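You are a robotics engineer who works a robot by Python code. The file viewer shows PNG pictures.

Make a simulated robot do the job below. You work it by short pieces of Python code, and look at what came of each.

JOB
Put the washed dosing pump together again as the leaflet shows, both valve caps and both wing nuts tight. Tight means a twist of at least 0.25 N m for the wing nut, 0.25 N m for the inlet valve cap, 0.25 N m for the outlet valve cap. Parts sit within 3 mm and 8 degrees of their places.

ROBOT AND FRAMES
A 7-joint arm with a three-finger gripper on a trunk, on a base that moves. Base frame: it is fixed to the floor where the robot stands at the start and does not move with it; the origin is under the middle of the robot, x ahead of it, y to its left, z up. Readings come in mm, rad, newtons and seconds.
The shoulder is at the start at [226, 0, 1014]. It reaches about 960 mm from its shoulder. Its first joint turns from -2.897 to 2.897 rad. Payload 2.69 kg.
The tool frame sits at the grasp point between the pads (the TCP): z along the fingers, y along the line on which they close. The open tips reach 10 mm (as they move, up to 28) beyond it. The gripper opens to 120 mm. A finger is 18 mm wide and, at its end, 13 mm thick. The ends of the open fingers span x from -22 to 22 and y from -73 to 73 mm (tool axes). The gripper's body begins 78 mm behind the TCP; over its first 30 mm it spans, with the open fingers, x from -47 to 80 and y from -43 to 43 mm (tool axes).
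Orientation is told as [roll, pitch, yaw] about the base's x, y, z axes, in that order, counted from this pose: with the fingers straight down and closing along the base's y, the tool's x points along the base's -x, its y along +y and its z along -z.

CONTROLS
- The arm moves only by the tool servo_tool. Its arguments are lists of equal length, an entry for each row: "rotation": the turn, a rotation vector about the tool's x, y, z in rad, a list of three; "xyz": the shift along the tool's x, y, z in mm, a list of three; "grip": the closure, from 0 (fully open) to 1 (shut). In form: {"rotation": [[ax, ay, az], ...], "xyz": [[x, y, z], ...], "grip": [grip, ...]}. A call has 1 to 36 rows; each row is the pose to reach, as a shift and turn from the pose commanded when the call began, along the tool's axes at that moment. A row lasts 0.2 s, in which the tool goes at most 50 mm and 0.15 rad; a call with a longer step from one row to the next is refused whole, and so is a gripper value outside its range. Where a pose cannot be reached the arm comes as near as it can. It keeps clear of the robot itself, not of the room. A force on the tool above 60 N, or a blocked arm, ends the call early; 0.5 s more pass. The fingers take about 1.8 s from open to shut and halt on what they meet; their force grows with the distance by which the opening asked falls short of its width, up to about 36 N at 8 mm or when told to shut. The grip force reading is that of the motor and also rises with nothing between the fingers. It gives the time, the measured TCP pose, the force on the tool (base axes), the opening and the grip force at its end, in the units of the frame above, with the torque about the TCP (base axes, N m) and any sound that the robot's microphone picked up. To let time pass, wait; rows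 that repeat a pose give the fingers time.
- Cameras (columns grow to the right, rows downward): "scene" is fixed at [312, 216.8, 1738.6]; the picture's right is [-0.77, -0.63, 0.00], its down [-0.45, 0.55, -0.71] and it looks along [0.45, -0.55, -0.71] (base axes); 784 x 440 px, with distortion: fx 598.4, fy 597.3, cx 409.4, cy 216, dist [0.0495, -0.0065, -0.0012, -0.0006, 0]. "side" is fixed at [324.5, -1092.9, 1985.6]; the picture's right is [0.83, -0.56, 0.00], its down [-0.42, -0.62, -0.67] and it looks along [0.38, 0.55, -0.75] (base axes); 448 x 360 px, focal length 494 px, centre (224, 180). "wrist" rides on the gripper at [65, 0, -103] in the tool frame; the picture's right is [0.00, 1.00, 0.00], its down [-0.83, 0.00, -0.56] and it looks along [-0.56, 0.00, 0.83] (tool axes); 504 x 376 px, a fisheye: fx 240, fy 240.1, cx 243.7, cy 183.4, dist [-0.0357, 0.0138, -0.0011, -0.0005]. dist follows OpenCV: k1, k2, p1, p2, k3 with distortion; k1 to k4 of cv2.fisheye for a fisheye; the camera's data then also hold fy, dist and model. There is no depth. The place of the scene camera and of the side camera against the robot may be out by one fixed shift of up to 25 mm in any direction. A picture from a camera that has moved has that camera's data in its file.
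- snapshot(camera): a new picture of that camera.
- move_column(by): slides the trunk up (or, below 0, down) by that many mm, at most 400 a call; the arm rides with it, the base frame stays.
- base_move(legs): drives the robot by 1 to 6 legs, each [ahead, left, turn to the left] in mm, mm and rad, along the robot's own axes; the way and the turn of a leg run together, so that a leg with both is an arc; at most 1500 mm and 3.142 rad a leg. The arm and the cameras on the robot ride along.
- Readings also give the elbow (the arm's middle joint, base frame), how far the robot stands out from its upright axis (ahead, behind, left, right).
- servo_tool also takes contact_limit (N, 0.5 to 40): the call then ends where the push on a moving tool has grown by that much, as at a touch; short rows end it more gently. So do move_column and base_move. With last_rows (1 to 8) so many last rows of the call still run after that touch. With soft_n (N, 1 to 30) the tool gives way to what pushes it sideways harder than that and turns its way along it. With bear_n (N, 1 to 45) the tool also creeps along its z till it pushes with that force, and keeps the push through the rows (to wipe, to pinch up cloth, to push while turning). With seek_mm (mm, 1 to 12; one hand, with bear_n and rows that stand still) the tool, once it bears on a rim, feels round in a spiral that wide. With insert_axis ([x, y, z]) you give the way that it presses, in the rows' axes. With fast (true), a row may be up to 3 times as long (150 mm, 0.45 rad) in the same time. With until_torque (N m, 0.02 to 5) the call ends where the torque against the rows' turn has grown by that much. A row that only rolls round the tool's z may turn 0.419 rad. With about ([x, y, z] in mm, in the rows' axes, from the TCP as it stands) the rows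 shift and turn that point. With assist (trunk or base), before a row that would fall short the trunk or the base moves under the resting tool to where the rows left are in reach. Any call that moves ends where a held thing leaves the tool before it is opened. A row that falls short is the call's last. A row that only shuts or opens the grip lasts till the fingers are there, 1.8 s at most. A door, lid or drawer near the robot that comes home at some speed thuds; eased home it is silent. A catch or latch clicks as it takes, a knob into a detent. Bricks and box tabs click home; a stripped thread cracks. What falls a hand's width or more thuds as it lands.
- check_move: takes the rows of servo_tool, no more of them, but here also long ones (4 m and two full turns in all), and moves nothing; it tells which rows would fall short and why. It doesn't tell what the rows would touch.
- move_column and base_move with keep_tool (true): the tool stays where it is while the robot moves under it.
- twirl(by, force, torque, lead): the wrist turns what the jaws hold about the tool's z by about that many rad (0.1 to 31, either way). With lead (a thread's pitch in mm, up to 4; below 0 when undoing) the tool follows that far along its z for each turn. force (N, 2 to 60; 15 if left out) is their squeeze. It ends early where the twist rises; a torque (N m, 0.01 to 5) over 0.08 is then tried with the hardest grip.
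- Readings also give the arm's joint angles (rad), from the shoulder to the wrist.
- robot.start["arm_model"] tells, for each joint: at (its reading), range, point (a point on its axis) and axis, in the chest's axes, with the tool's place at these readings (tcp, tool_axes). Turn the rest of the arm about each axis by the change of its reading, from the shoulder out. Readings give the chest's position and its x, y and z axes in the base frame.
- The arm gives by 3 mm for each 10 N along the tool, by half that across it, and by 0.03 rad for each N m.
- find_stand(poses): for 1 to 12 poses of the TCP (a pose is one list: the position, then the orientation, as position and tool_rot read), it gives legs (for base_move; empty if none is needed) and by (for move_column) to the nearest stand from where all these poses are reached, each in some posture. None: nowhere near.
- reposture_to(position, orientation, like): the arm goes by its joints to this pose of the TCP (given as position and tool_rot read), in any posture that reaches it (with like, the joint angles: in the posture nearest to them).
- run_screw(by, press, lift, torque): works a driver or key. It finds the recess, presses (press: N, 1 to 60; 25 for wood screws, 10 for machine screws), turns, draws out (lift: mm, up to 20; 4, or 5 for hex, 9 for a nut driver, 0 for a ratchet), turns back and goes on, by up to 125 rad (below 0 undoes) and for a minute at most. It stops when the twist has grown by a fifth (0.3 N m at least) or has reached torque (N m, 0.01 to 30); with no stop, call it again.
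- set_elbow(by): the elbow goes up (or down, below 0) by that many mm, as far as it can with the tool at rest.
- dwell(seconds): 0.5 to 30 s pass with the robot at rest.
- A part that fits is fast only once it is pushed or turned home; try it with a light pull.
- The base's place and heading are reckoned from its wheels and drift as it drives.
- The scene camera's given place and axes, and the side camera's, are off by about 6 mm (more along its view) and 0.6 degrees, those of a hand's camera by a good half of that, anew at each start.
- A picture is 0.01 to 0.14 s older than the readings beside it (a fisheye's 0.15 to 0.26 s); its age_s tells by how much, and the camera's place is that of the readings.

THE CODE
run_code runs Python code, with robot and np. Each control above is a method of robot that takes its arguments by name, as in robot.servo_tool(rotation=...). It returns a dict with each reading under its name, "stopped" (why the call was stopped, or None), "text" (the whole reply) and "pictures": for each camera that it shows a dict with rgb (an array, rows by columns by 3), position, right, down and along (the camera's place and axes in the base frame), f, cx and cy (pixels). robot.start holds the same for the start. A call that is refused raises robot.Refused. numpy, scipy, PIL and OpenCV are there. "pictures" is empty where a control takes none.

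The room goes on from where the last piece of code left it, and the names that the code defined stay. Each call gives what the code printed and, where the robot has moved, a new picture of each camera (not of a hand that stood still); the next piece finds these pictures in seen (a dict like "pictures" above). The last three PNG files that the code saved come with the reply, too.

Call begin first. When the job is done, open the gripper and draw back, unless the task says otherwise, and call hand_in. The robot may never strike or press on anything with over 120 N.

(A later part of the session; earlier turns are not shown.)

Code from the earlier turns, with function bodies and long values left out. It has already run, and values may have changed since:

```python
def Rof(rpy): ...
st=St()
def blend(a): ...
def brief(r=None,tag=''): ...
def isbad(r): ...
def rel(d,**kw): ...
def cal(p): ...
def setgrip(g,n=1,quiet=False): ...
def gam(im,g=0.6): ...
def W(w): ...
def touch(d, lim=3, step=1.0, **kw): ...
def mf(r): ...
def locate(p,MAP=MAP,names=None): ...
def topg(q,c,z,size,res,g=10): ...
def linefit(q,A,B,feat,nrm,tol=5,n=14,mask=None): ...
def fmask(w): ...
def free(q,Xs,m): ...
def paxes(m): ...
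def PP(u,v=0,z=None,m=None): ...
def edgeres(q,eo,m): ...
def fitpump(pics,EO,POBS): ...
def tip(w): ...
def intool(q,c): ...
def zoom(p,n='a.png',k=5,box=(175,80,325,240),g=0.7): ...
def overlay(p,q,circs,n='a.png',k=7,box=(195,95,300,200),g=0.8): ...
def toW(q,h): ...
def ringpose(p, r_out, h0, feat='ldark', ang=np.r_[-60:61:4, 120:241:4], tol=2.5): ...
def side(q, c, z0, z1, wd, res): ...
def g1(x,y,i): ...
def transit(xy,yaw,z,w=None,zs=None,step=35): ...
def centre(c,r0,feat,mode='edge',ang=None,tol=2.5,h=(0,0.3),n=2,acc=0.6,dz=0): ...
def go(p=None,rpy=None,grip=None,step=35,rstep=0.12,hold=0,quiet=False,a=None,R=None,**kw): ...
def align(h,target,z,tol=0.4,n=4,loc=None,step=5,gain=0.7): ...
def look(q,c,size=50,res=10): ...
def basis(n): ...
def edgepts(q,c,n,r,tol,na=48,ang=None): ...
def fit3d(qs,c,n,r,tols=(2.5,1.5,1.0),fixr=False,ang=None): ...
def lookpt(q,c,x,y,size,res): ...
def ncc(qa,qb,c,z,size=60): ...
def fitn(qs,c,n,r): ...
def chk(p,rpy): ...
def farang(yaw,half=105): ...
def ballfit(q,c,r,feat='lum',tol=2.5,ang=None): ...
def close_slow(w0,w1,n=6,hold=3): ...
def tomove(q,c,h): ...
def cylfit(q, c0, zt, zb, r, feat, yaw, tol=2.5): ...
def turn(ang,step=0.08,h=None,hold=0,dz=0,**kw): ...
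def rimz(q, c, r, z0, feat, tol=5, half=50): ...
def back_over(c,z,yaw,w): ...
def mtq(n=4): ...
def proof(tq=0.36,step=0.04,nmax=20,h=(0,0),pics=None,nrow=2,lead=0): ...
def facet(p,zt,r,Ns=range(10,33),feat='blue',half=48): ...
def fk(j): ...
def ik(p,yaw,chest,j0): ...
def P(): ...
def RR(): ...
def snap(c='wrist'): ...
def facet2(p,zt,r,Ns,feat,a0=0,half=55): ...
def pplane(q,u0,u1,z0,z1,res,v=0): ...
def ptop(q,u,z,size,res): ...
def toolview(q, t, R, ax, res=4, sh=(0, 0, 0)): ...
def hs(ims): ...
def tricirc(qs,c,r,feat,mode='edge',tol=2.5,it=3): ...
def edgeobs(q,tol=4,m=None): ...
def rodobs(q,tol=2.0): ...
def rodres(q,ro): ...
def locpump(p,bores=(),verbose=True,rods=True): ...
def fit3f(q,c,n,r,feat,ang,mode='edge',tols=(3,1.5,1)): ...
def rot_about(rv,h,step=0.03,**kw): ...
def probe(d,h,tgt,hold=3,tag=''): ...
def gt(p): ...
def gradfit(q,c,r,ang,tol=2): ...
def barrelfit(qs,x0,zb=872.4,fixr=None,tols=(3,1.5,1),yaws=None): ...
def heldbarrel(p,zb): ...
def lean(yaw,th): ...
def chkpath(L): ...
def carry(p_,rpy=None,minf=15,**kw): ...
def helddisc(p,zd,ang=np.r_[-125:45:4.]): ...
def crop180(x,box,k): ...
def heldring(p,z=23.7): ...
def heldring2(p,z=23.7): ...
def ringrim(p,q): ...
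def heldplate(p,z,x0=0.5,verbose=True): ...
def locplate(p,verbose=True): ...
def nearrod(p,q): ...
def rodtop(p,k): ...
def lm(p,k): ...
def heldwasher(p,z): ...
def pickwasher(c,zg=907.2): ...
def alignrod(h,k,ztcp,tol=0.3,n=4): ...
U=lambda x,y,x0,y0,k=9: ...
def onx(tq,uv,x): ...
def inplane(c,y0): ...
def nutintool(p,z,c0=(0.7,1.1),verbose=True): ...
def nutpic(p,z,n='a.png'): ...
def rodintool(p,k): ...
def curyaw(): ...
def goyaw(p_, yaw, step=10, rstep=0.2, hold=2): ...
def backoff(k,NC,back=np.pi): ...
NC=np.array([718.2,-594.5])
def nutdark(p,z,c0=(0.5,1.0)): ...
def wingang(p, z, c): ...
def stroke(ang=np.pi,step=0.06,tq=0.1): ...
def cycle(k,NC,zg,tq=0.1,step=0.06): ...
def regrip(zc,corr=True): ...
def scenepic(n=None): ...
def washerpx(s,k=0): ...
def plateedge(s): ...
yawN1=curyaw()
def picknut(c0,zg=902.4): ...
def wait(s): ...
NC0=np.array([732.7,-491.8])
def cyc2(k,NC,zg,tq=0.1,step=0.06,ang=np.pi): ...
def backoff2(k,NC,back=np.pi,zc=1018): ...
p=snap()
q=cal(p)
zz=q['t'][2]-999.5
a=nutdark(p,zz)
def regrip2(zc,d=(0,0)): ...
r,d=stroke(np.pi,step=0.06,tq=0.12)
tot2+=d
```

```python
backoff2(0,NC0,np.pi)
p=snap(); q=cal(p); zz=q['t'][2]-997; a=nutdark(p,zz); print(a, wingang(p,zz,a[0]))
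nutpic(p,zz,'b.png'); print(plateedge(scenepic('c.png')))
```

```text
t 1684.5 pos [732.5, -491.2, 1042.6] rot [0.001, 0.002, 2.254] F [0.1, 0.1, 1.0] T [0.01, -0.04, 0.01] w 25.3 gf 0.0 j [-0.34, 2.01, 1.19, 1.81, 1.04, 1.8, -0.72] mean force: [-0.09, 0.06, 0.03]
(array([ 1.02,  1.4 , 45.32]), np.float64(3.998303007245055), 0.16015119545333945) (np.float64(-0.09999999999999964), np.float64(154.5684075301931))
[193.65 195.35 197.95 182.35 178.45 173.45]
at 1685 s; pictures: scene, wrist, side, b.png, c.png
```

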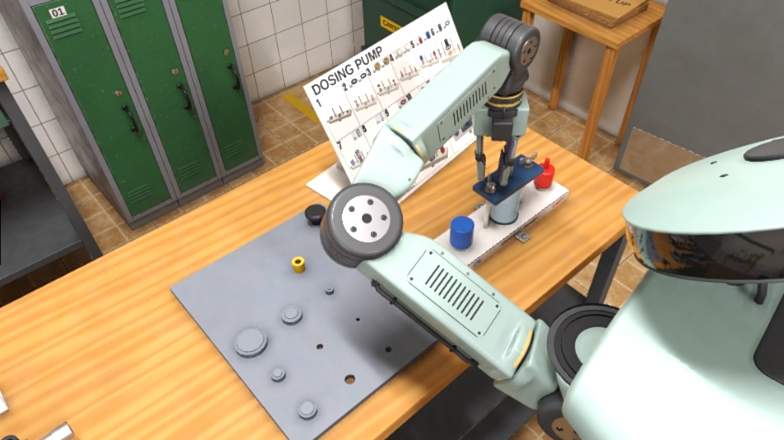

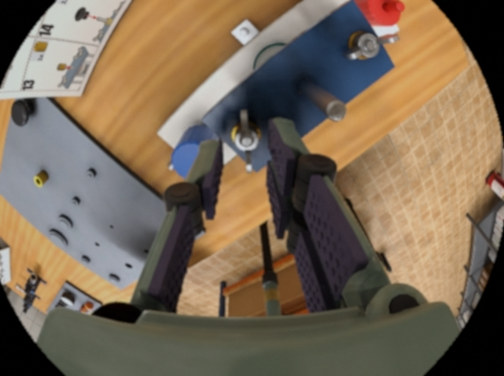

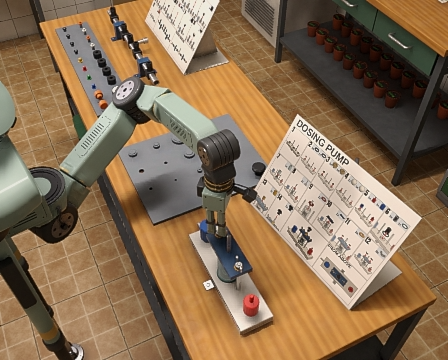

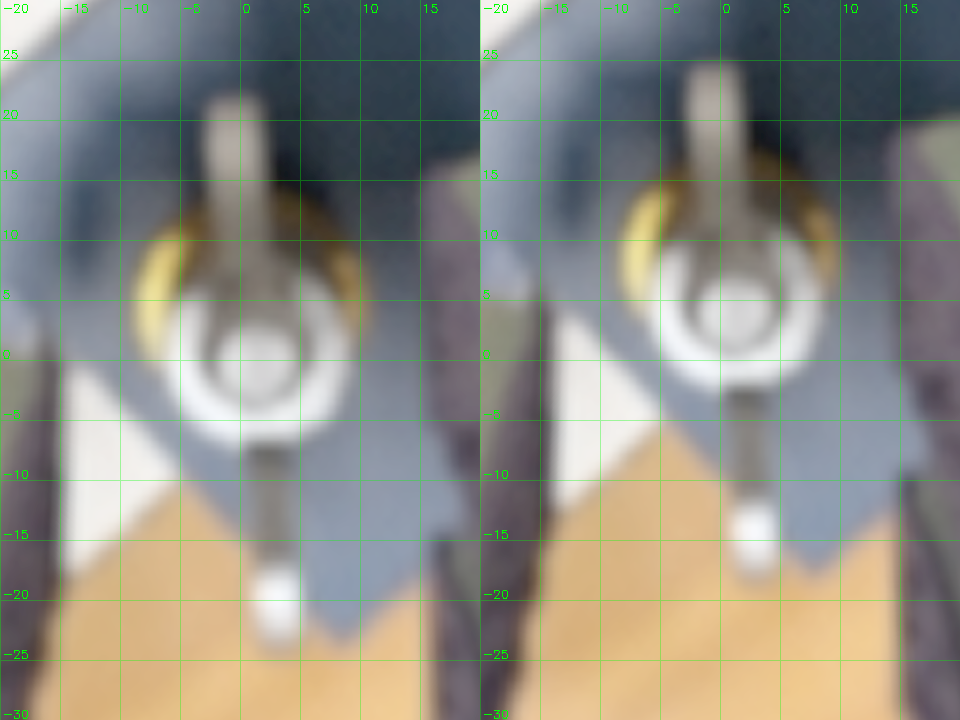

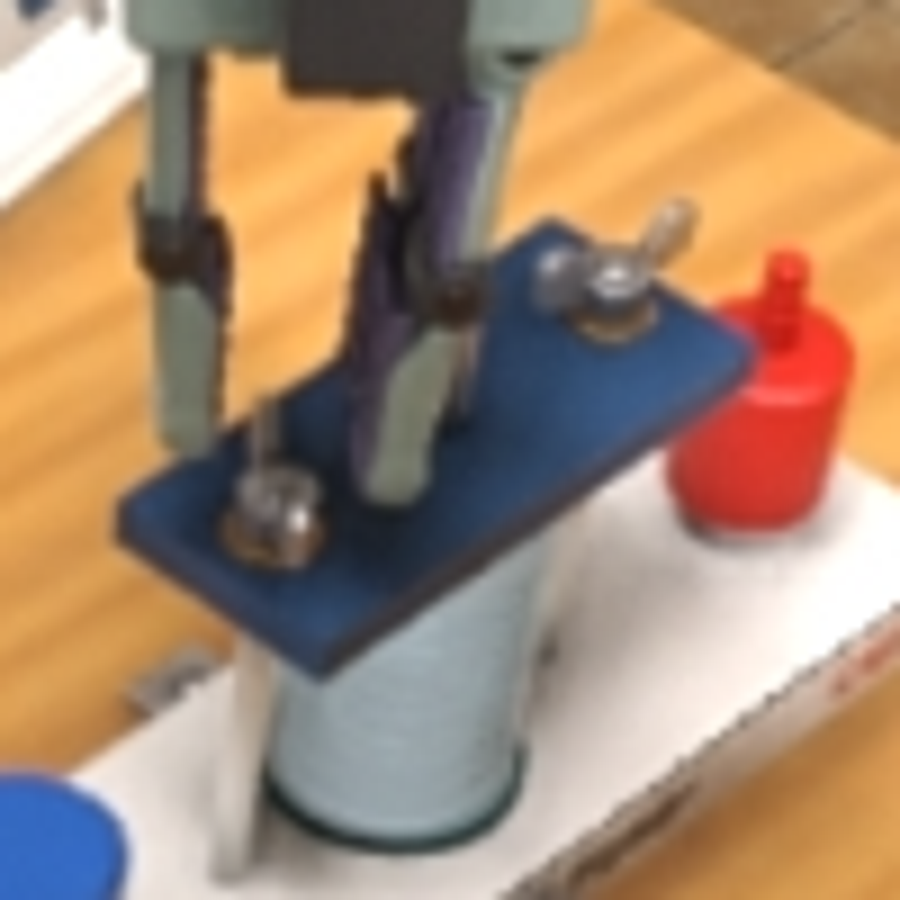

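```python
tot2-=0.08
r=go(st.cp,[0,0,curyaw()+0.1],a=0,hold=2,quiet=True)
regrip2(1017.6,(0.4,0))
for i in range(6):
    y0=curyaw(); r=turn(0.5,step=0.04,h=(0.3,1.3),bear_n=3,until_torque=0.12); tot2+=y0-curyaw()
    print('  tot2',round(tot2,2),r['stopped'],r.get('sound'),plateedge(scenepic())[:3])
    if isbad(r) or r['wrist_torque'][2]>0.15: break
s=scenepic('c.png')
```

```text
t 1689.4 pos [733.1, -490.7, 1017.8] rot [0.002, 0.001, 2.352] F [-0.4, 0.0, 1.2] T [-0.04, 0.01, -0.07] w 14.8 gf 31.1 j [-0.36, 2.0, 1.24, 1.85, 1.05, 1.74, -0.83] mean force: [-0.29, -1.31, 0.22]
 t 1692.4 pos [733.1, -490.7, 1017.9] rot [-0.001, -0.001, 1.856] F [0.7, -0.2, 2.9] T [0.0, -0.02, 0.03] w 14.6 gf 30.5 j [-0.32, 1.93, 1.19, 1.85, 1.11, 1.81, -0.36]
  tot2 21.54 None None [193.55 195.3  197.8 ]
 t 1695.4 pos [733.3, -491.1, 1017.8] rot [-0.001, -0.001, 1.354] F [-0.5, -0.1, 3.8] T [0.05, -0.01, 0.03] w 14.6 gf 30.5 j [-0.29, 1.86, 1.14, 1.85, 1.16, 1.88, 0.1]
  tot2 22.04 None None [193.7 195.7 198. ]
 t 1698.3 pos [734.1, -491.9, 1017.9] rot [0.0, -0.004, 0.858] F [1.1, -0.9, 3.0] T [0.01, -0.01, 0.06] w 14.6 gf 31.0 j [-0.26, 1.8, 1.1, 1.85, 1.2, 1.94, 0.57]
  tot2 22.54 None None [193.95 196.   198.  ]
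 t 1701.3 pos [733.9, -492.4, 1017.8] rot [0.0, -0.004, 0.353] F [0.2, -0.2, 3.2] T [0.02, -0.01, 0.05] w 14.6 gf 30.6 j [-0.23, 1.75, 1.06, 1.85, 1.24, 2.0, 1.05]
  tot2 23.04 None None [194.   195.7  197.85]
 t 1704.4 pos [733.7, -492.0, 1018.3] rot [0.005, -0.004, -0.148] F [1.0, 0.3, 3.1] T [0.01, 0.0, 0.04] w 14.6 gf 30.2 j [-0.21, 1.72, 1.04, 1.85, 1.26, 2.03, 1.54]
  tot2 23.55 None None [193.7  195.45 198.05]
 t 1707.3 pos [733.2, -491.9, 1018.2] rot [0.003, -0.003, -0.641] F [3.8, 2.2, 3.9] T [0.03, 0.01, 0.05] w 14.6 gf 30.4 j [-0.21, 1.72, 1.04, 1.85, 1.26, 2.03, 2.03]
  tot2 24.04 None None [193.8 195.8 198.4]
at 1707 s; pictures: scene, wrist, side, c.png
```

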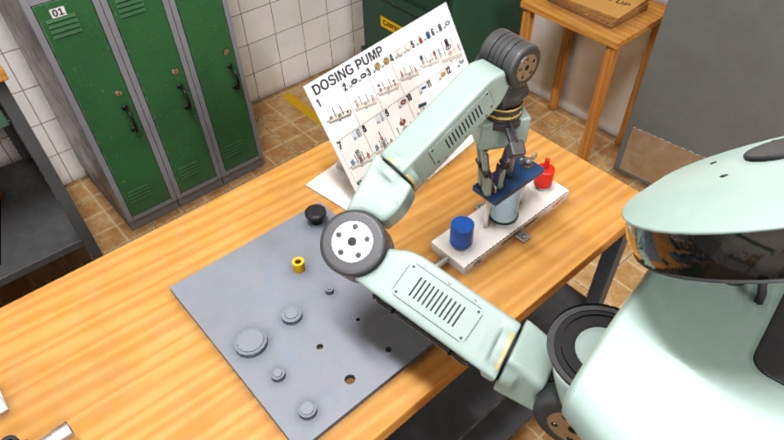

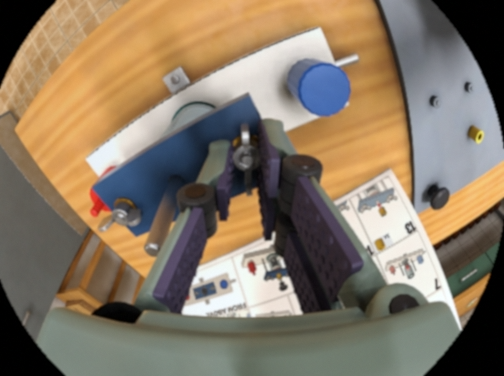

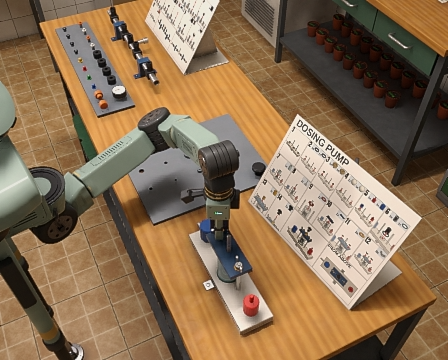

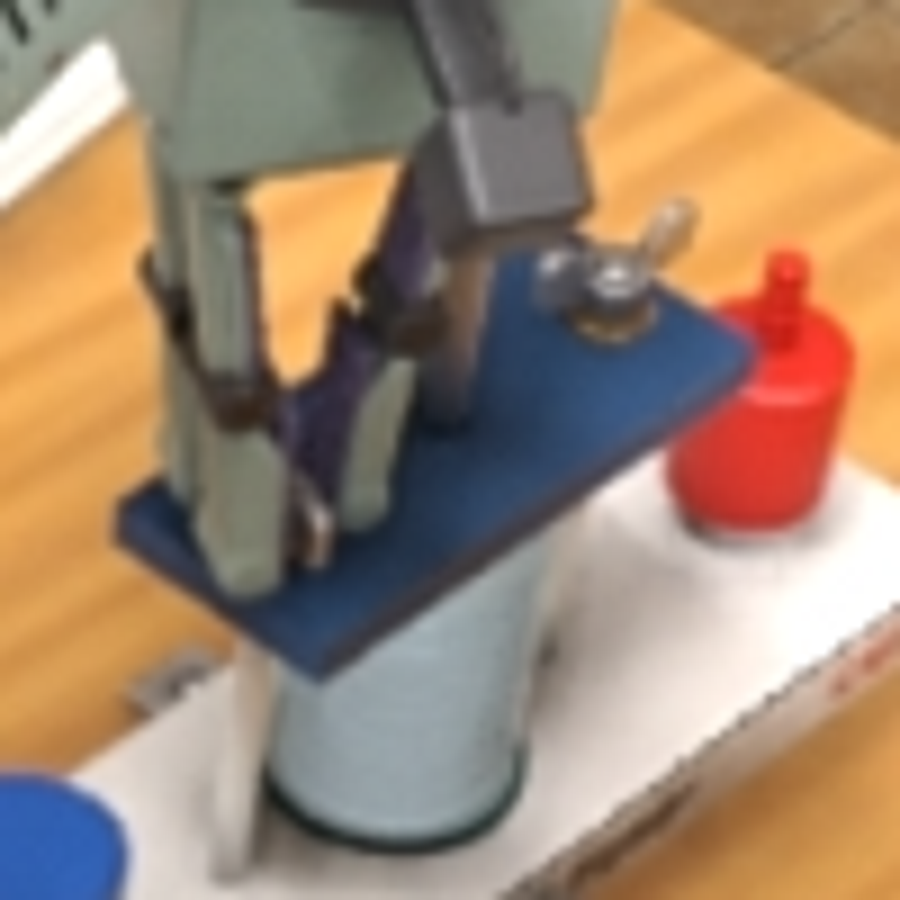

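```python
y0=curyaw(); r=turn(0.6,step=0.04,h=(0.3,1.3),bear_n=3,until_torque=0.12); tot2+=y0-curyaw(); print(tot2,r['stopped'])
backoff2(0,NC0,np.pi+0.08)
p=snap(); q=cal(p); zz=q['t'][2]-997; a=nutdark(p,zz); print(a, wingang(p,zz,a[0]))
nutpic(p,zz,'b.png'); print(plateedge(scenepic('c.png')))
```

```text
t 1710.7 pos [732.4, -492.5, 1016.8] rot [0.004, 0.001, -1.245] F [3.2, 2.0, 0.3] T [0.0, -0.07, 0.08] w 14.6 gf 29.8 j [-0.21, 1.72, 1.04, 1.85, 1.26, 2.03, 2.63]
24.642999999999997 None
 t 1719.3 pos [732.6, -491.4, 1040.8] rot [0.003, 0.001, 1.974] F [-0.1, 0.4, -0.3] T [0.0, -0.01, -0.05] w 24.3 gf 0.0 j [-0.34, 2.02, 1.2, 1.81, 1.03, 1.78, -0.44] mean force: [0.26, -0.26, 0.27]
 t 1720.2 pos [733.4, -490.5, 1043.8] rot [0.003, 0.001, 1.974] F [0.5, 0.0, -0.3] T [-0.03, 0.0, -0.04] w 24.3 gf 0.1 j [-0.34, 2.02, 1.2, 1.8, 1.03, 1.78, -0.44] mean force: [0.22, 0.03, -0.18]
(array([ 0.4 ,  1.02, 44.93]), np.float64(3.7526601665547044), 0.2641872473719955) (np.float64(-0.029999999999999583), np.float64(129.64678948523115))
[193.95 195.75 198.5  182.45 178.95 173.65]
at 1720 s; pictures: scene, wrist, side, b.png, c.png
```

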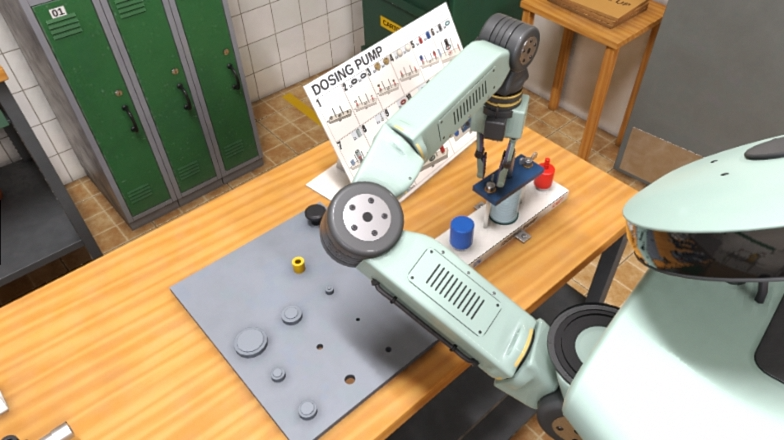

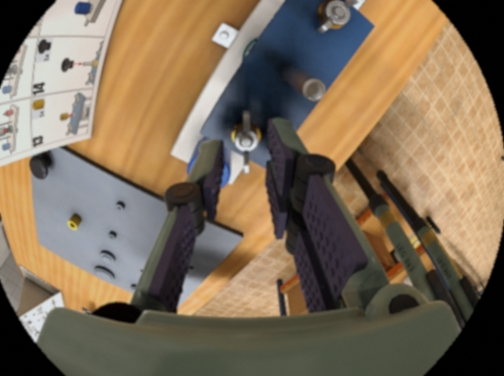

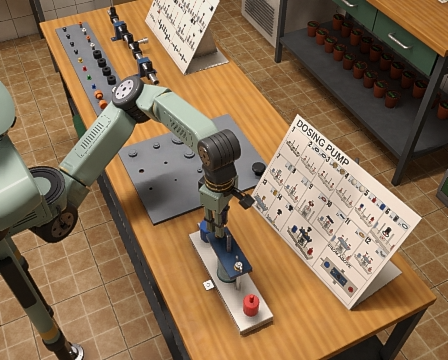

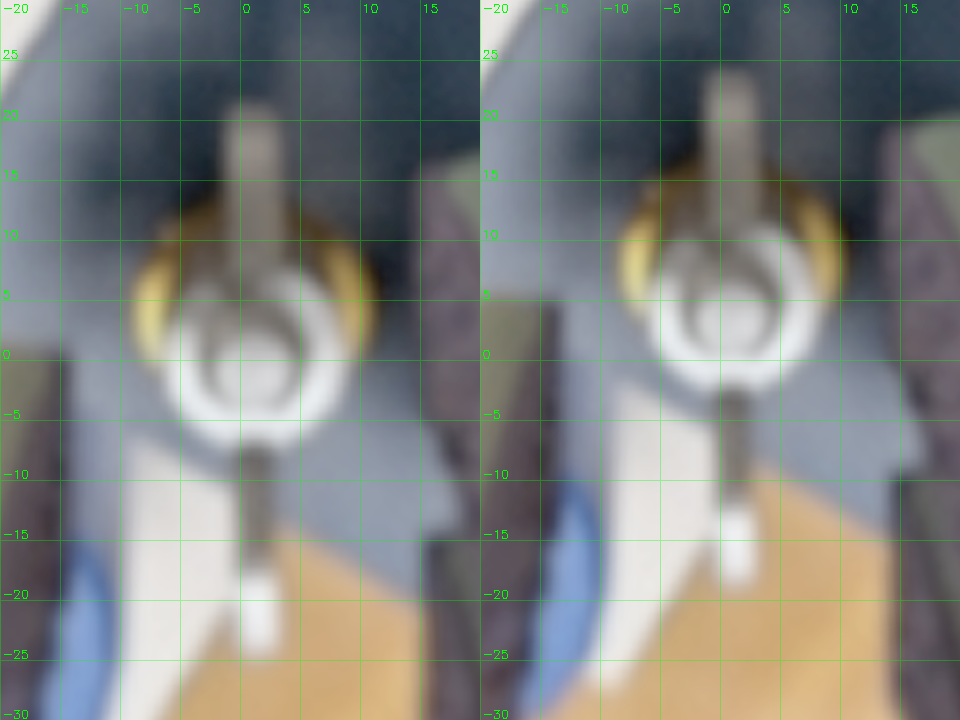

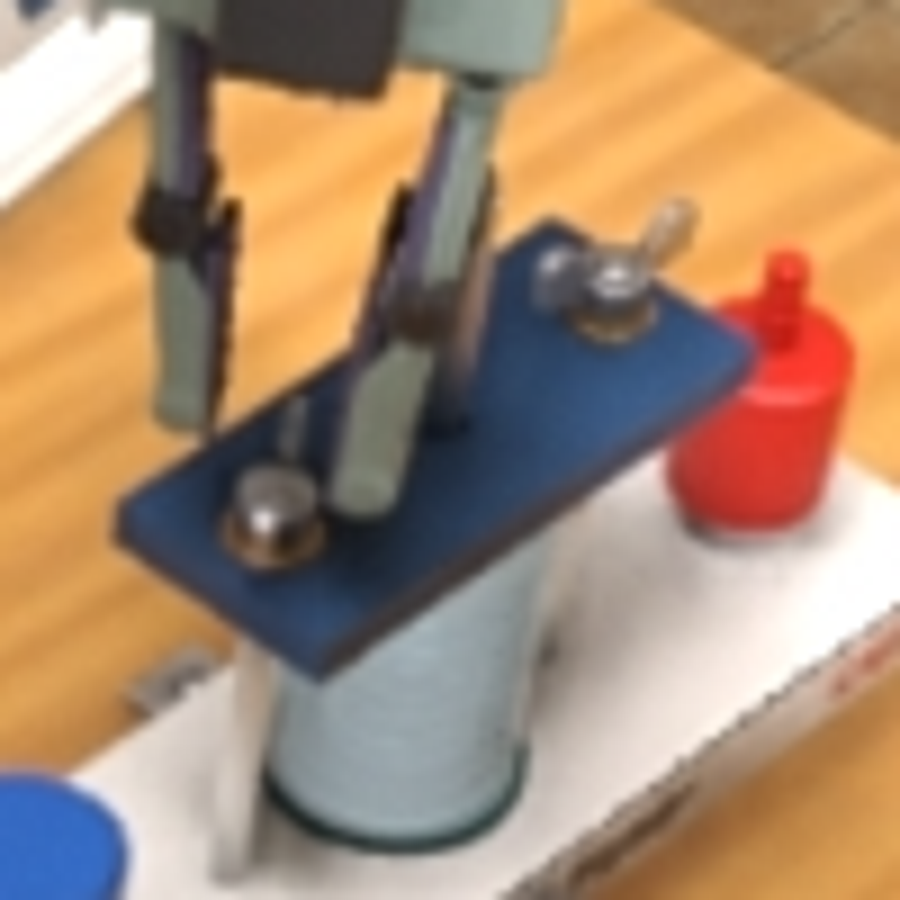

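```python
tot2-=0.08
regrip2(1017.4,(0.1,-0.2))
for i in range(4):
    y0=curyaw(); r=turn(0.4,step=0.03,h=(0.3,1.3),bear_n=3,until_torque=0.15); tot2+=y0-curyaw()
    print('  tot2',round(tot2,2),r['stopped'],r.get('sound'),plateedge(scenepic())[:3])
    if isbad(r) or r['wrist_torque'][2]>0.18: break
s=scenepic('c.png')
```

```text
t 1724.5 pos [732.2, -490.2, 1017.9] rot [-0.003, -0.001, 1.971] F [-2.3, -0.6, 0.4] T [0.01, 0.03, -0.04] w 15.2 gf 31.0 j [-0.35, 2.0, 1.23, 1.86, 1.06, 1.75, -0.45] mean force: [-1.44, -0.34, 0.12]
 t 1729.6 pos [733.0, -490.1, 1016.8] rot [0.003, 0.004, 1.582] F [-2.0, -3.4, 4.9] T [-0.03, 0.06, 0.12] w 14.7 gf 30.2 j [-0.33, 1.93, 1.2, 1.85, 1.11, 1.8, -0.09]
  tot2 24.95 None None [194.  195.7 198.3]
 t 1732.7 pos [733.0, -490.5, 1016.6] rot [0.001, 0.0, 1.181] F [-3.3, -2.8, 1.7] T [-0.03, 0.08, 0.08] w 14.7 gf 30.3 j [-0.3, 1.88, 1.16, 1.85, 1.15, 1.86, 0.29]
  tot2 25.35 None None [194.1  196.   198.55]
 t 1735.8 pos [733.1, -491.7, 1017.8] rot [0.0, 0.002, 0.787] F [-0.6, 0.4, 2.0] T [0.0, 0.03, 0.13] w 14.7 gf 30.4 j [-0.28, 1.83, 1.12, 1.85, 1.18, 1.91, 0.66]
  tot2 25.75 None None [194.3  196.15 198.35]
 t 1739.0 pos [732.9, -492.1, 1017.7] rot [0.003, -0.002, 0.381] F [-0.4, -0.7, 3.0] T [-0.01, 0.02, 0.15] w 14.7 gf 30.6 j [-0.25, 1.78, 1.09, 1.85, 1.21, 1.96, 1.04]
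  tot2 26.15 None None [194.15 195.9  198.15]
at 1739 s; pictures: scene, wrist, side, c.png
```

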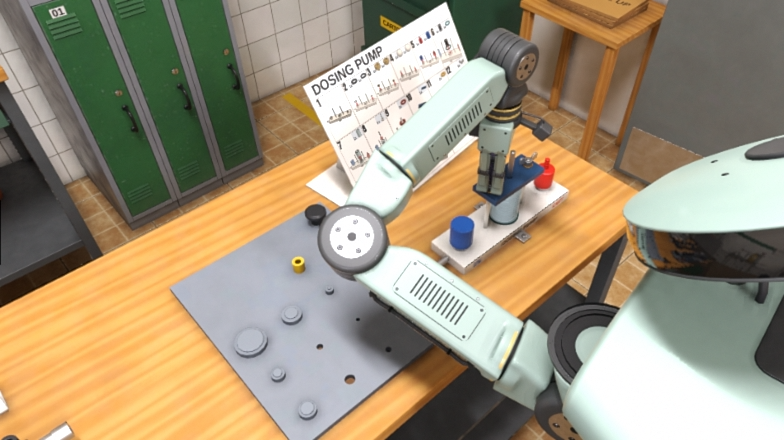

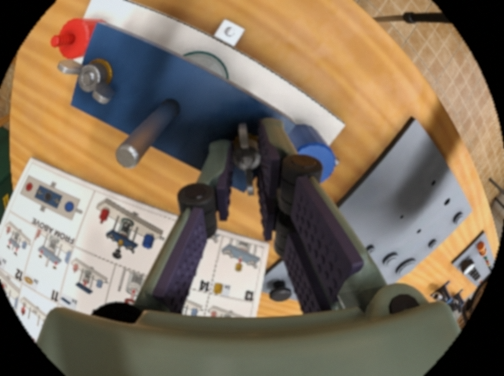

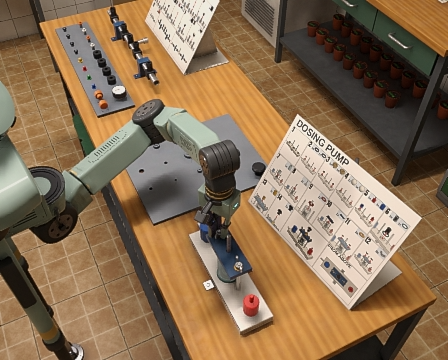

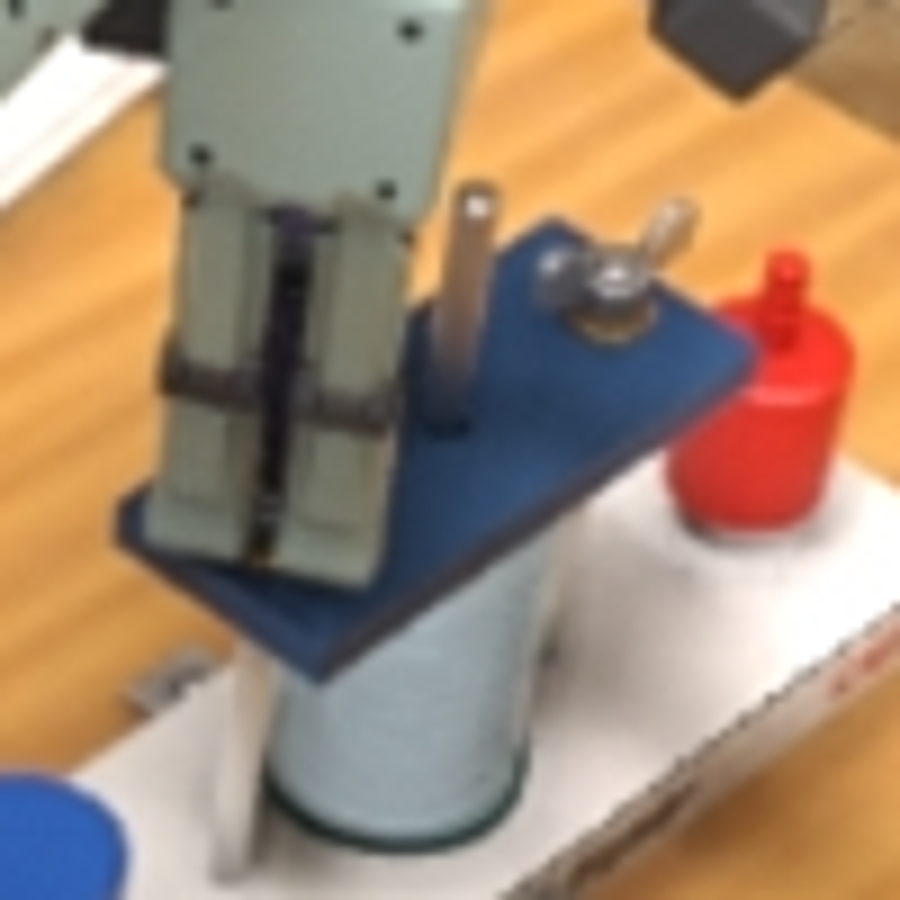

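```python
setgrip(W(25),n=4,quiet=True); blend(1)
r=rel([0,0,1042-P()[2]],step=6,a=0,hold=2,quiet=True); assert not isbad(r); blend(1)
p=snap(); q=cal(p); zz=q['t'][2]-997; a=nutdark(p,zz); w=wingang(p,zz,a[0]); print(a,w)
nutpic(p,zz,'b.png'); yawN2=curyaw()-w[0]; print('yawN2',yawN2)
r=rel([0,0,1092-P()[2]],step=12,hold=1); assert not isbad(r)
tgt=np.r_[NC,1092]-Rof([0,0,yawN1])@np.array([0.1,1.3,0])
goyaw(tgt,yawN1,step=20,hold=3); blend(1)
r=go(tgt+[0,0,-50],[0,0,yawN1],step=8,hold=3,contact_limit=5); assert not isbad(r)
p=snap(); q=cal(p); zz=q['t'][2]-997; a=nutdark(p,zz); w=wingang(p,zz,a[0]); print(a,w)
nutpic(p,zz,'a.png'); print(plateedge(scenepic('c.png')))
```

```text
(array([-1.98,  1.58, 46.58]), np.float64(4.965476997694062), 0.21090766003029238) (np.float64(-0.09999999999999964), np.float64(60.597882736913036))
yawN2 0.47999999999999965
 t 1743.0 pos [732.9, -492.5, 1091.9] rot [0.005, -0.002, 0.378] F [-0.7, -0.8, -1.2] T [0.02, -0.02, -0.02] w 24.3 gf 0.0 j [-0.26, 1.99, 1.08, 1.69, 1.06, 1.96, 1.13]
 t 1747.8 pos [718.2, -595.6, 1041.9] rot [-0.002, 0.0, 1.233] F [-0.4, -0.4, 0.1] T [0.0, 0.01, -0.04] w 24.3 gf 0.1 j [-0.03, 2.06, 1.34, 1.59, 1.07, 1.76, 0.24] mean force: [-0.19, -0.08, -0.14]
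(array([-0.26,  0.51, 44.85]), np.float64(3.411537093635581), 0.14999129574377146) (np.float64(4.440892098500626e-16), np.float64(181.20242655402967))
[194.   195.8  198.3  181.65 177.8  173.7 ]
at 1748 s; pictures: scene, wrist, side, b.png, a.png, c.png
```

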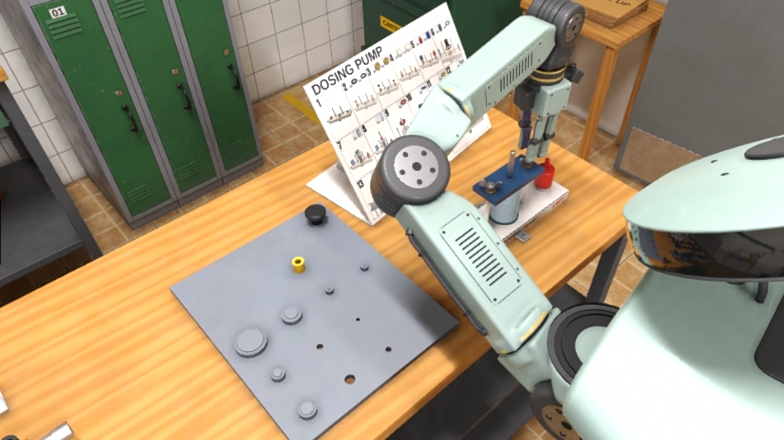

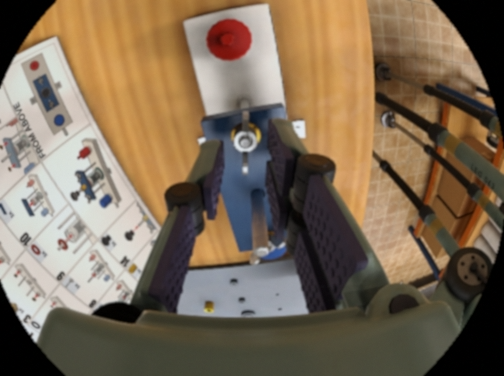

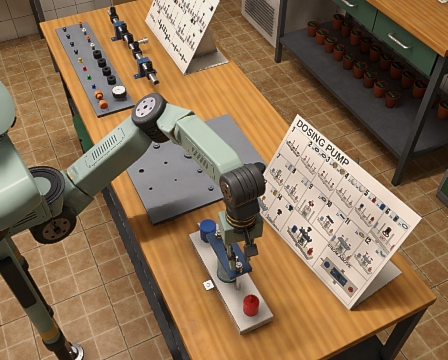

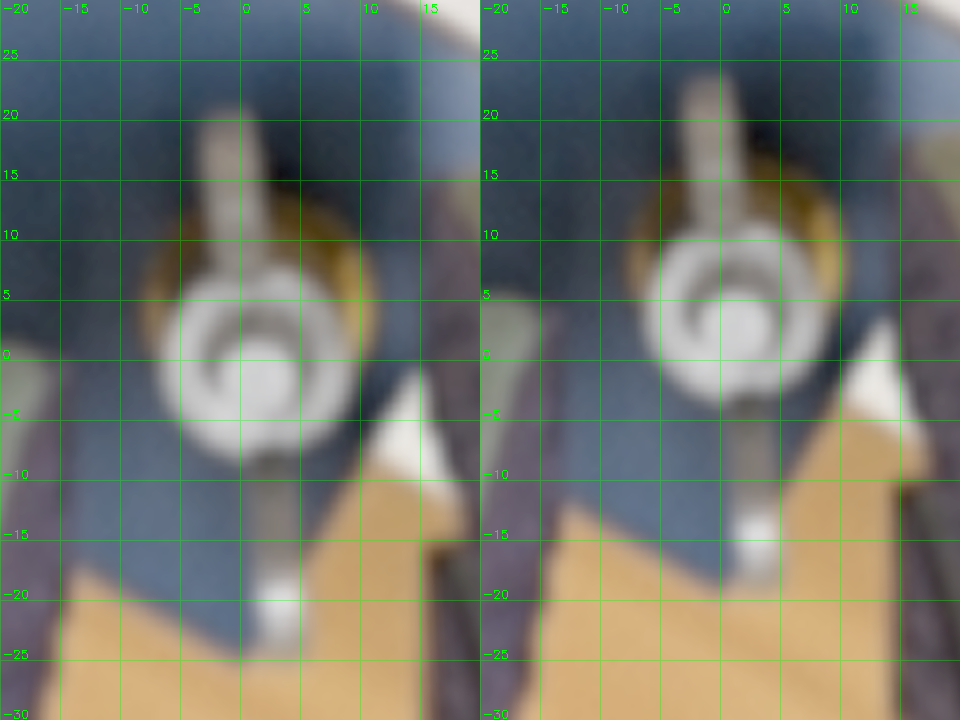

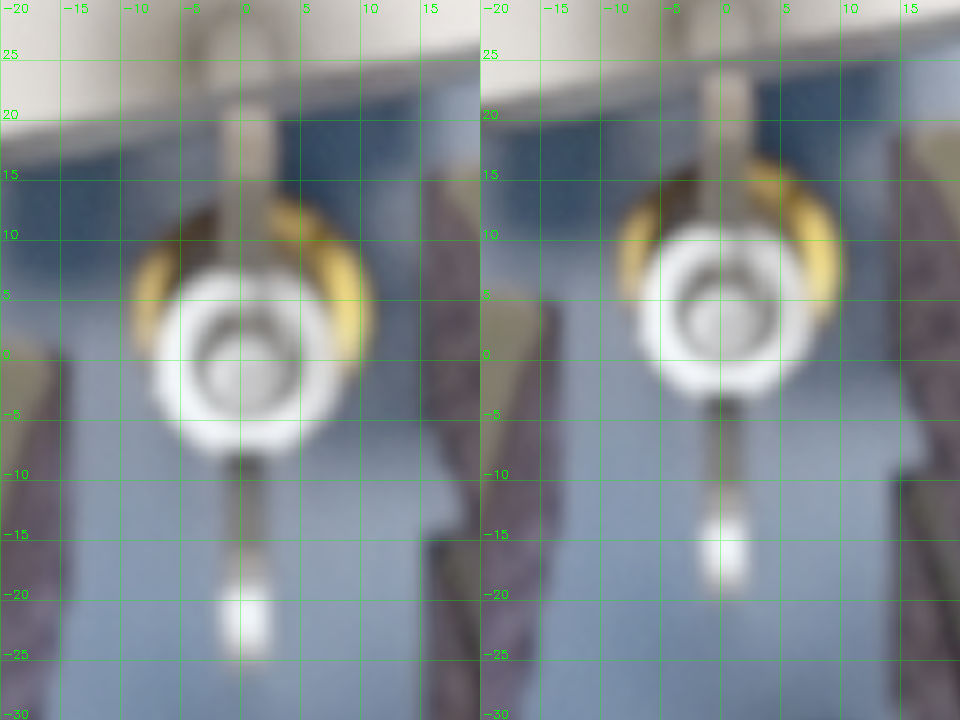

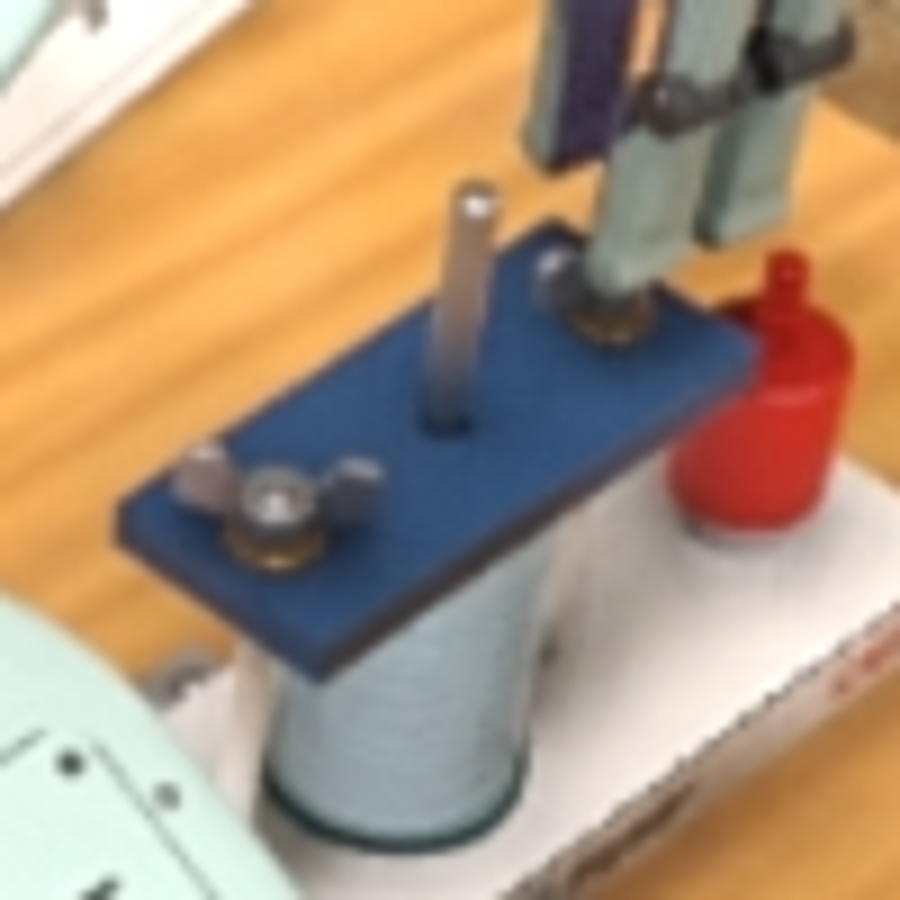

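```python
regrip2(1017.4,(-0.4,-0.6))
t1=22.35
for i in range(6):
    y0=curyaw(); r=turn(0.4,step=0.03,h=(0.3,1.3),bear_n=3,until_torque=0.25); t1+=y0-curyaw()
    print('  t1',round(t1,2),r['stopped'],r.get('sound'),plateedge(scenepic())[:3])
    if isbad(r) or r['wrist_torque'][2]>0.26: break
s=scenepic('c.png')
```

```text
t 1751.8 pos [719.1, -594.8, 1018.8] rot [-0.002, 0.001, 1.232] F [-2.8, 0.2, 0.0] T [0.0, -0.01, -0.01] w 14.4 gf 35.4 j [-0.04, 2.03, 1.36, 1.63, 1.09, 1.73, 0.23] mean force: [-1.57, 0.42, -0.04]
 t 1754.9 pos [719.0, -595.1, 1018.7] rot [0.002, 0.0, 0.844] F [0.7, -0.9, 1.8] T [-0.07, -0.04, 0.07] w 14.4 gf 35.7 j [-0.03, 1.98, 1.32, 1.63, 1.14, 1.78, 0.6]
  t1 22.74 None None [193.9  195.65 198.25]
 t 1758.1 pos [718.8, -595.3, 1018.6] rot [0.003, 0.001, 0.445] F [0.1, -0.9, 4.0] T [0.05, 0.05, 0.08] w 14.4 gf 36.2 j [-0.01, 1.93, 1.28, 1.63, 1.18, 1.82, 0.98]
  t1 23.14 None None [193.9  195.65 198.2 ]
 t 1761.2 pos [717.7, -595.5, 1018.4] rot [0.0, 0.006, 0.044] F [-0.4, 1.0, 2.5] T [-0.05, 0.0, 0.06] w 14.4 gf 36.0 j [0.0, 1.89, 1.24, 1.63, 1.21, 1.86, 1.36]
  t1 23.54 None None [193.9  195.6  198.15]
 t 1764.4 pos [717.4, -595.5, 1018.3] rot [-0.003, 0.004, -0.357] F [0.5, -0.7, 2.6] T [0.02, -0.02, 0.15] w 14.4 gf 35.6 j [0.02, 1.85, 1.21, 1.63, 1.25, 1.9, 1.75]
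  t1 23.94 None None [193.85 195.6  198.1 ]
 t 1767.5 pos [717.2, -595.6, 1016.7] rot [-0.007, 0.002, -0.756] F [-0.3, -0.2, 2.9] T [-0.02, 0.01, 0.12] w 14.4 gf 35.5 j [0.03, 1.82, 1.18, 1.63, 1.28, 1.93, 2.13]
  t1 24.34 None None [193.85 195.6  198.  ]
 t 1770.6 pos [716.9, -595.4, 1016.7] rot [-0.005, -0.001, -1.153] F [1.1, 0.9, 3.1] T [0.0, 0.01, 0.15] w 14.4 gf 35.9 j [0.04, 1.79, 1.15, 1.64, 1.3, 1.96, 2.52]
  t1 24.74 None None [193.8  195.6  197.95]
at 1771 s; pictures: scene, wrist, side, c.png
```

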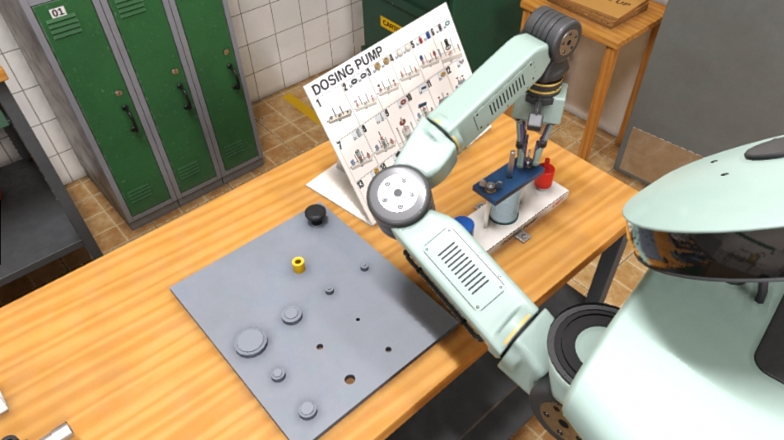

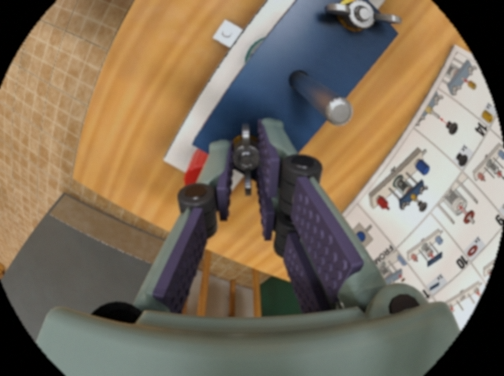

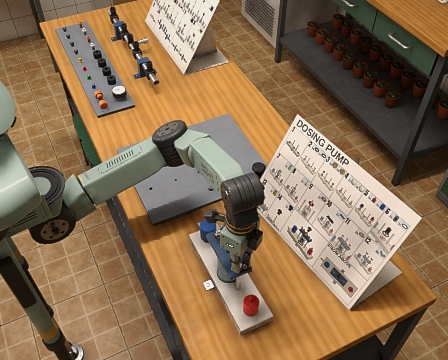

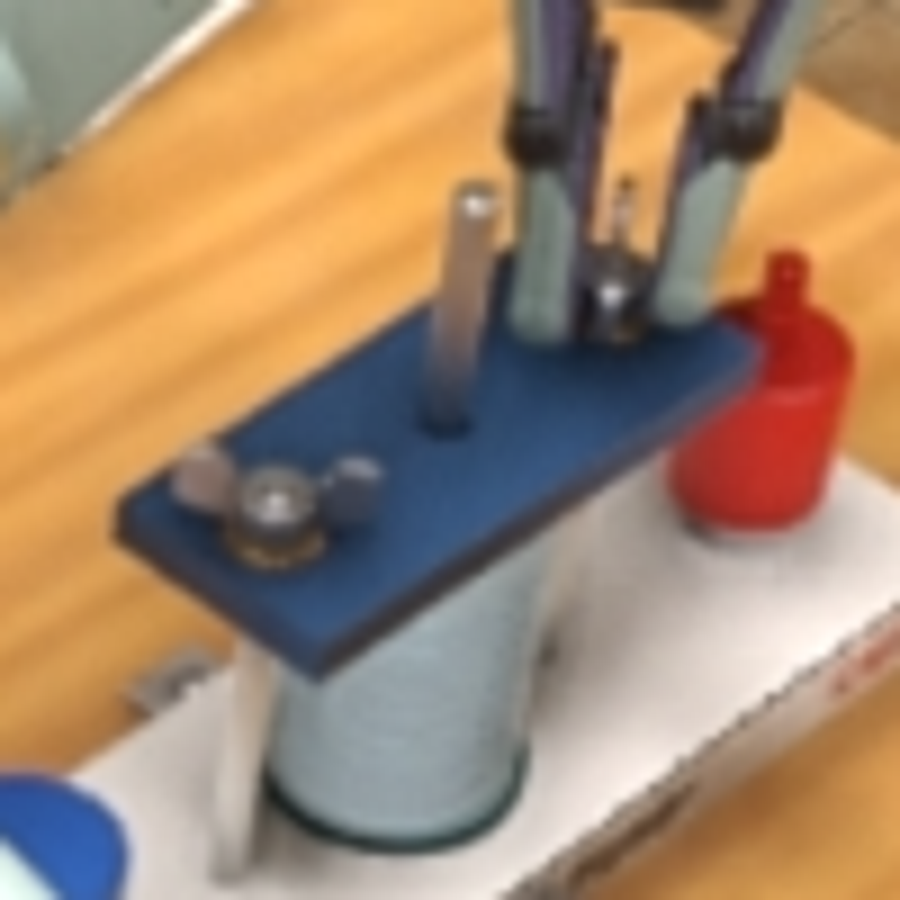

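```python
backoff2(1,NC,np.pi+0.05)
p=snap(); q=cal(p); zz=q['t'][2]-997; a=nutdark(p,zz); w=wingang(p,zz,a[0]); print(a,w)
nutpic(p,zz,'a.png'); print(plateedge(scenepic('c.png')))
```

```text
t 1779.2 pos [718.5, -592.5, 1041.7] rot [-0.001, 0.001, 2.042] F [-0.6, 0.7, 0.4] T [-0.02, 0.02, 0.0] w 25.3 gf 0.0 j [-0.03, 2.02, 1.3, 1.59, 1.1, 1.8, -0.58] mean force: [0.12, -0.06, -0.01]
(array([ 1.19,  1.73, 45.43]), np.float64(3.9312641523497422), 0.10242831275369935) (np.float64(4.440892098500626e-16), np.float64(185.46704423415852))
[193.95 195.6  198.2  181.45 177.7  173.6 ]
at 1779 s; pictures: scene, wrist, side, a.png, c.png
```

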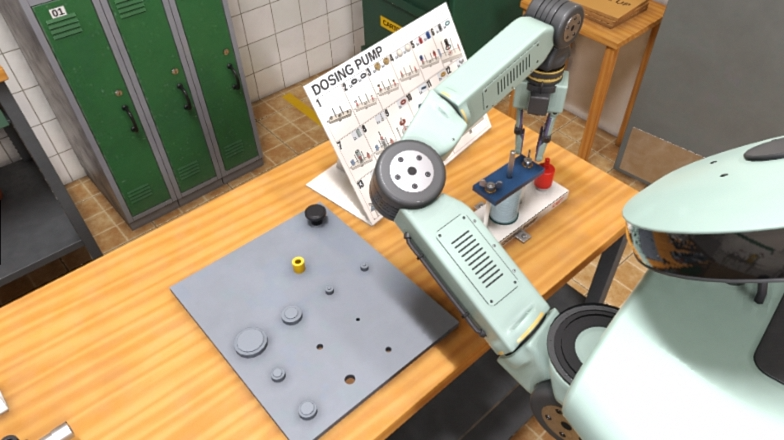

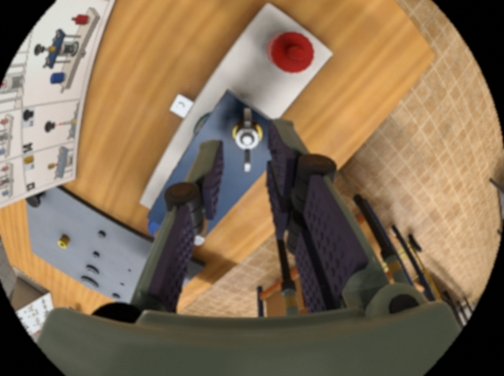

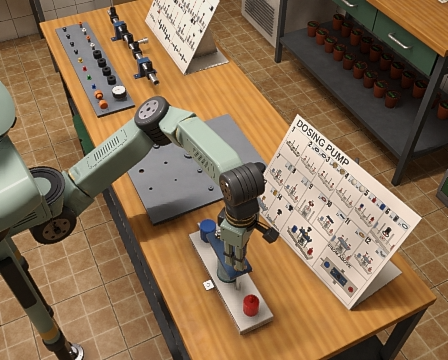

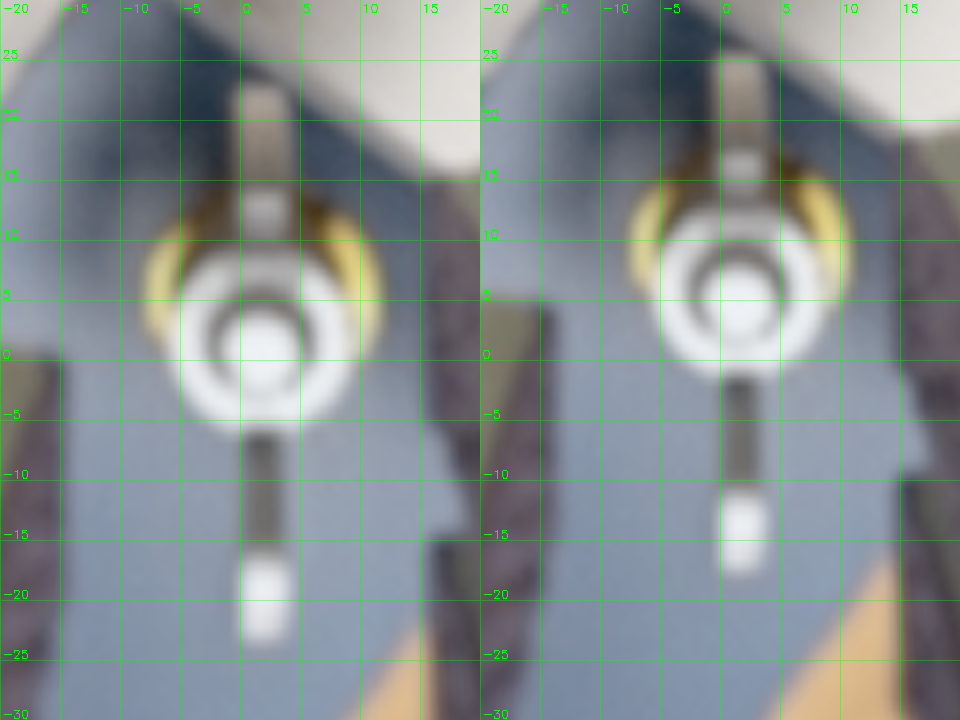

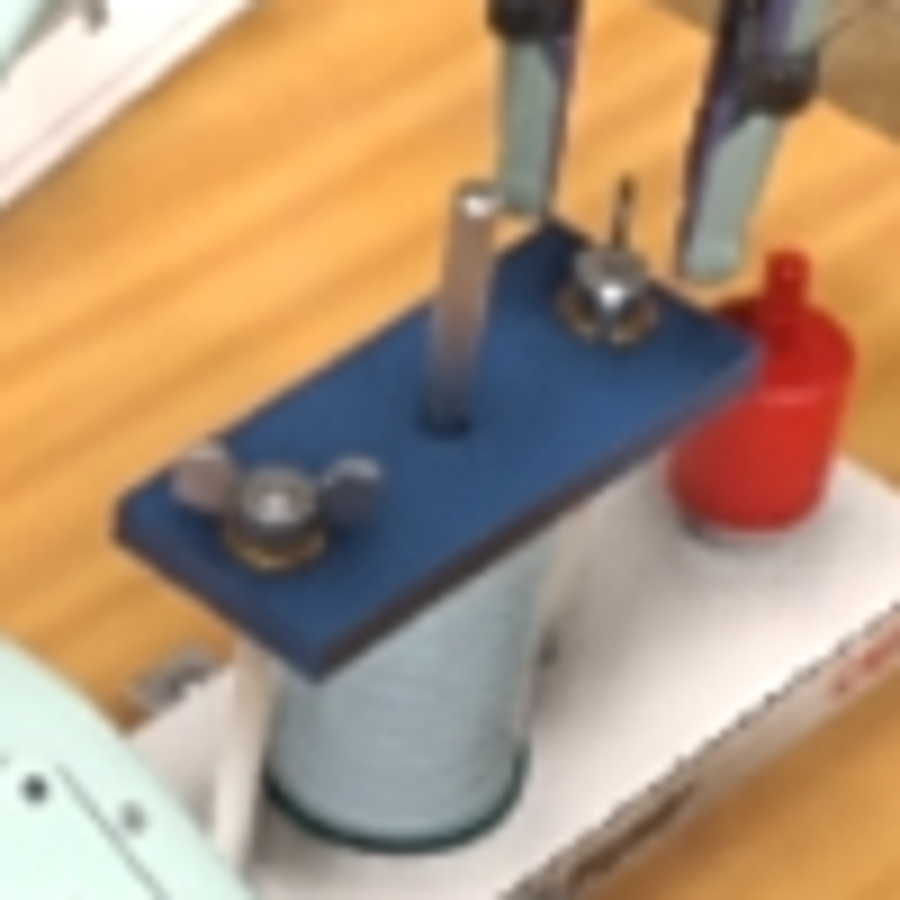

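```python
t1-=0.05
regrip2(1017.2,(1.0,0.4))
for i in range(8):
    y0=curyaw(); r=turn(0.4,step=0.03,h=(0.3,1.3),bear_n=3,until_torque=0.33); t1+=y0-curyaw()
    print('  t1',round(t1,2),r['stopped'],r.get('sound'),plateedge(scenepic())[:3])
    if isbad(r) or r['wrist_torque'][2]>0.29: break
s=scenepic('c.png')
```

```text
t 1783.2 pos [717.3, -594.6, 1016.5] rot [-0.001, 0.001, 2.04] F [0.3, 0.6, 0.8] T [0.02, 0.0, -0.01] w 14.1 gf 31.8 j [-0.03, 1.99, 1.33, 1.64, 1.13, 1.76, -0.6] mean force: [0.47, 0.21, -0.05]
 t 1786.8 pos [717.3, -594.8, 1016.3] rot [-0.002, 0.001, 1.649] F [0.8, -0.3, 3.3] T [0.0, 0.0, 0.2] w 14.1 gf 32.2 j [-0.02, 1.95, 1.29, 1.64, 1.17, 1.8, -0.22]
  t1 25.08 None None [193.85 195.6  198.05]
 t 1789.8 pos [717.5, -595.2, 1016.1] rot [-0.002, 0.002, 1.249] F [1.2, -0.4, 3.0] T [0.03, 0.0, 0.18] w 14.0 gf 31.0 j [-0.0, 1.91, 1.26, 1.63, 1.2, 1.84, 0.16]
  t1 25.48 None None [193.8  195.6  197.95]
 t 1791.3 pos [717.2, -595.2, 1016.1] rot [-0.002, -0.002, 1.17] F [-1.2, -0.5, 0.8] T [-0.02, -0.02, 0.22] w 14.7 gf 32.4 j [-0.0, 1.9, 1.25, 1.64, 1.21, 1.85, 0.24] stopped in row 5: the torque grew by the amount asked; the commanded pose is now the measured one
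  t1 25.56 stopped in row 5: the torque grew by the amount asked; the commanded pose is now the measured one None [193.8  195.6  197.95]
at 1791 s; pictures: scene, wrist, side, c.png
```

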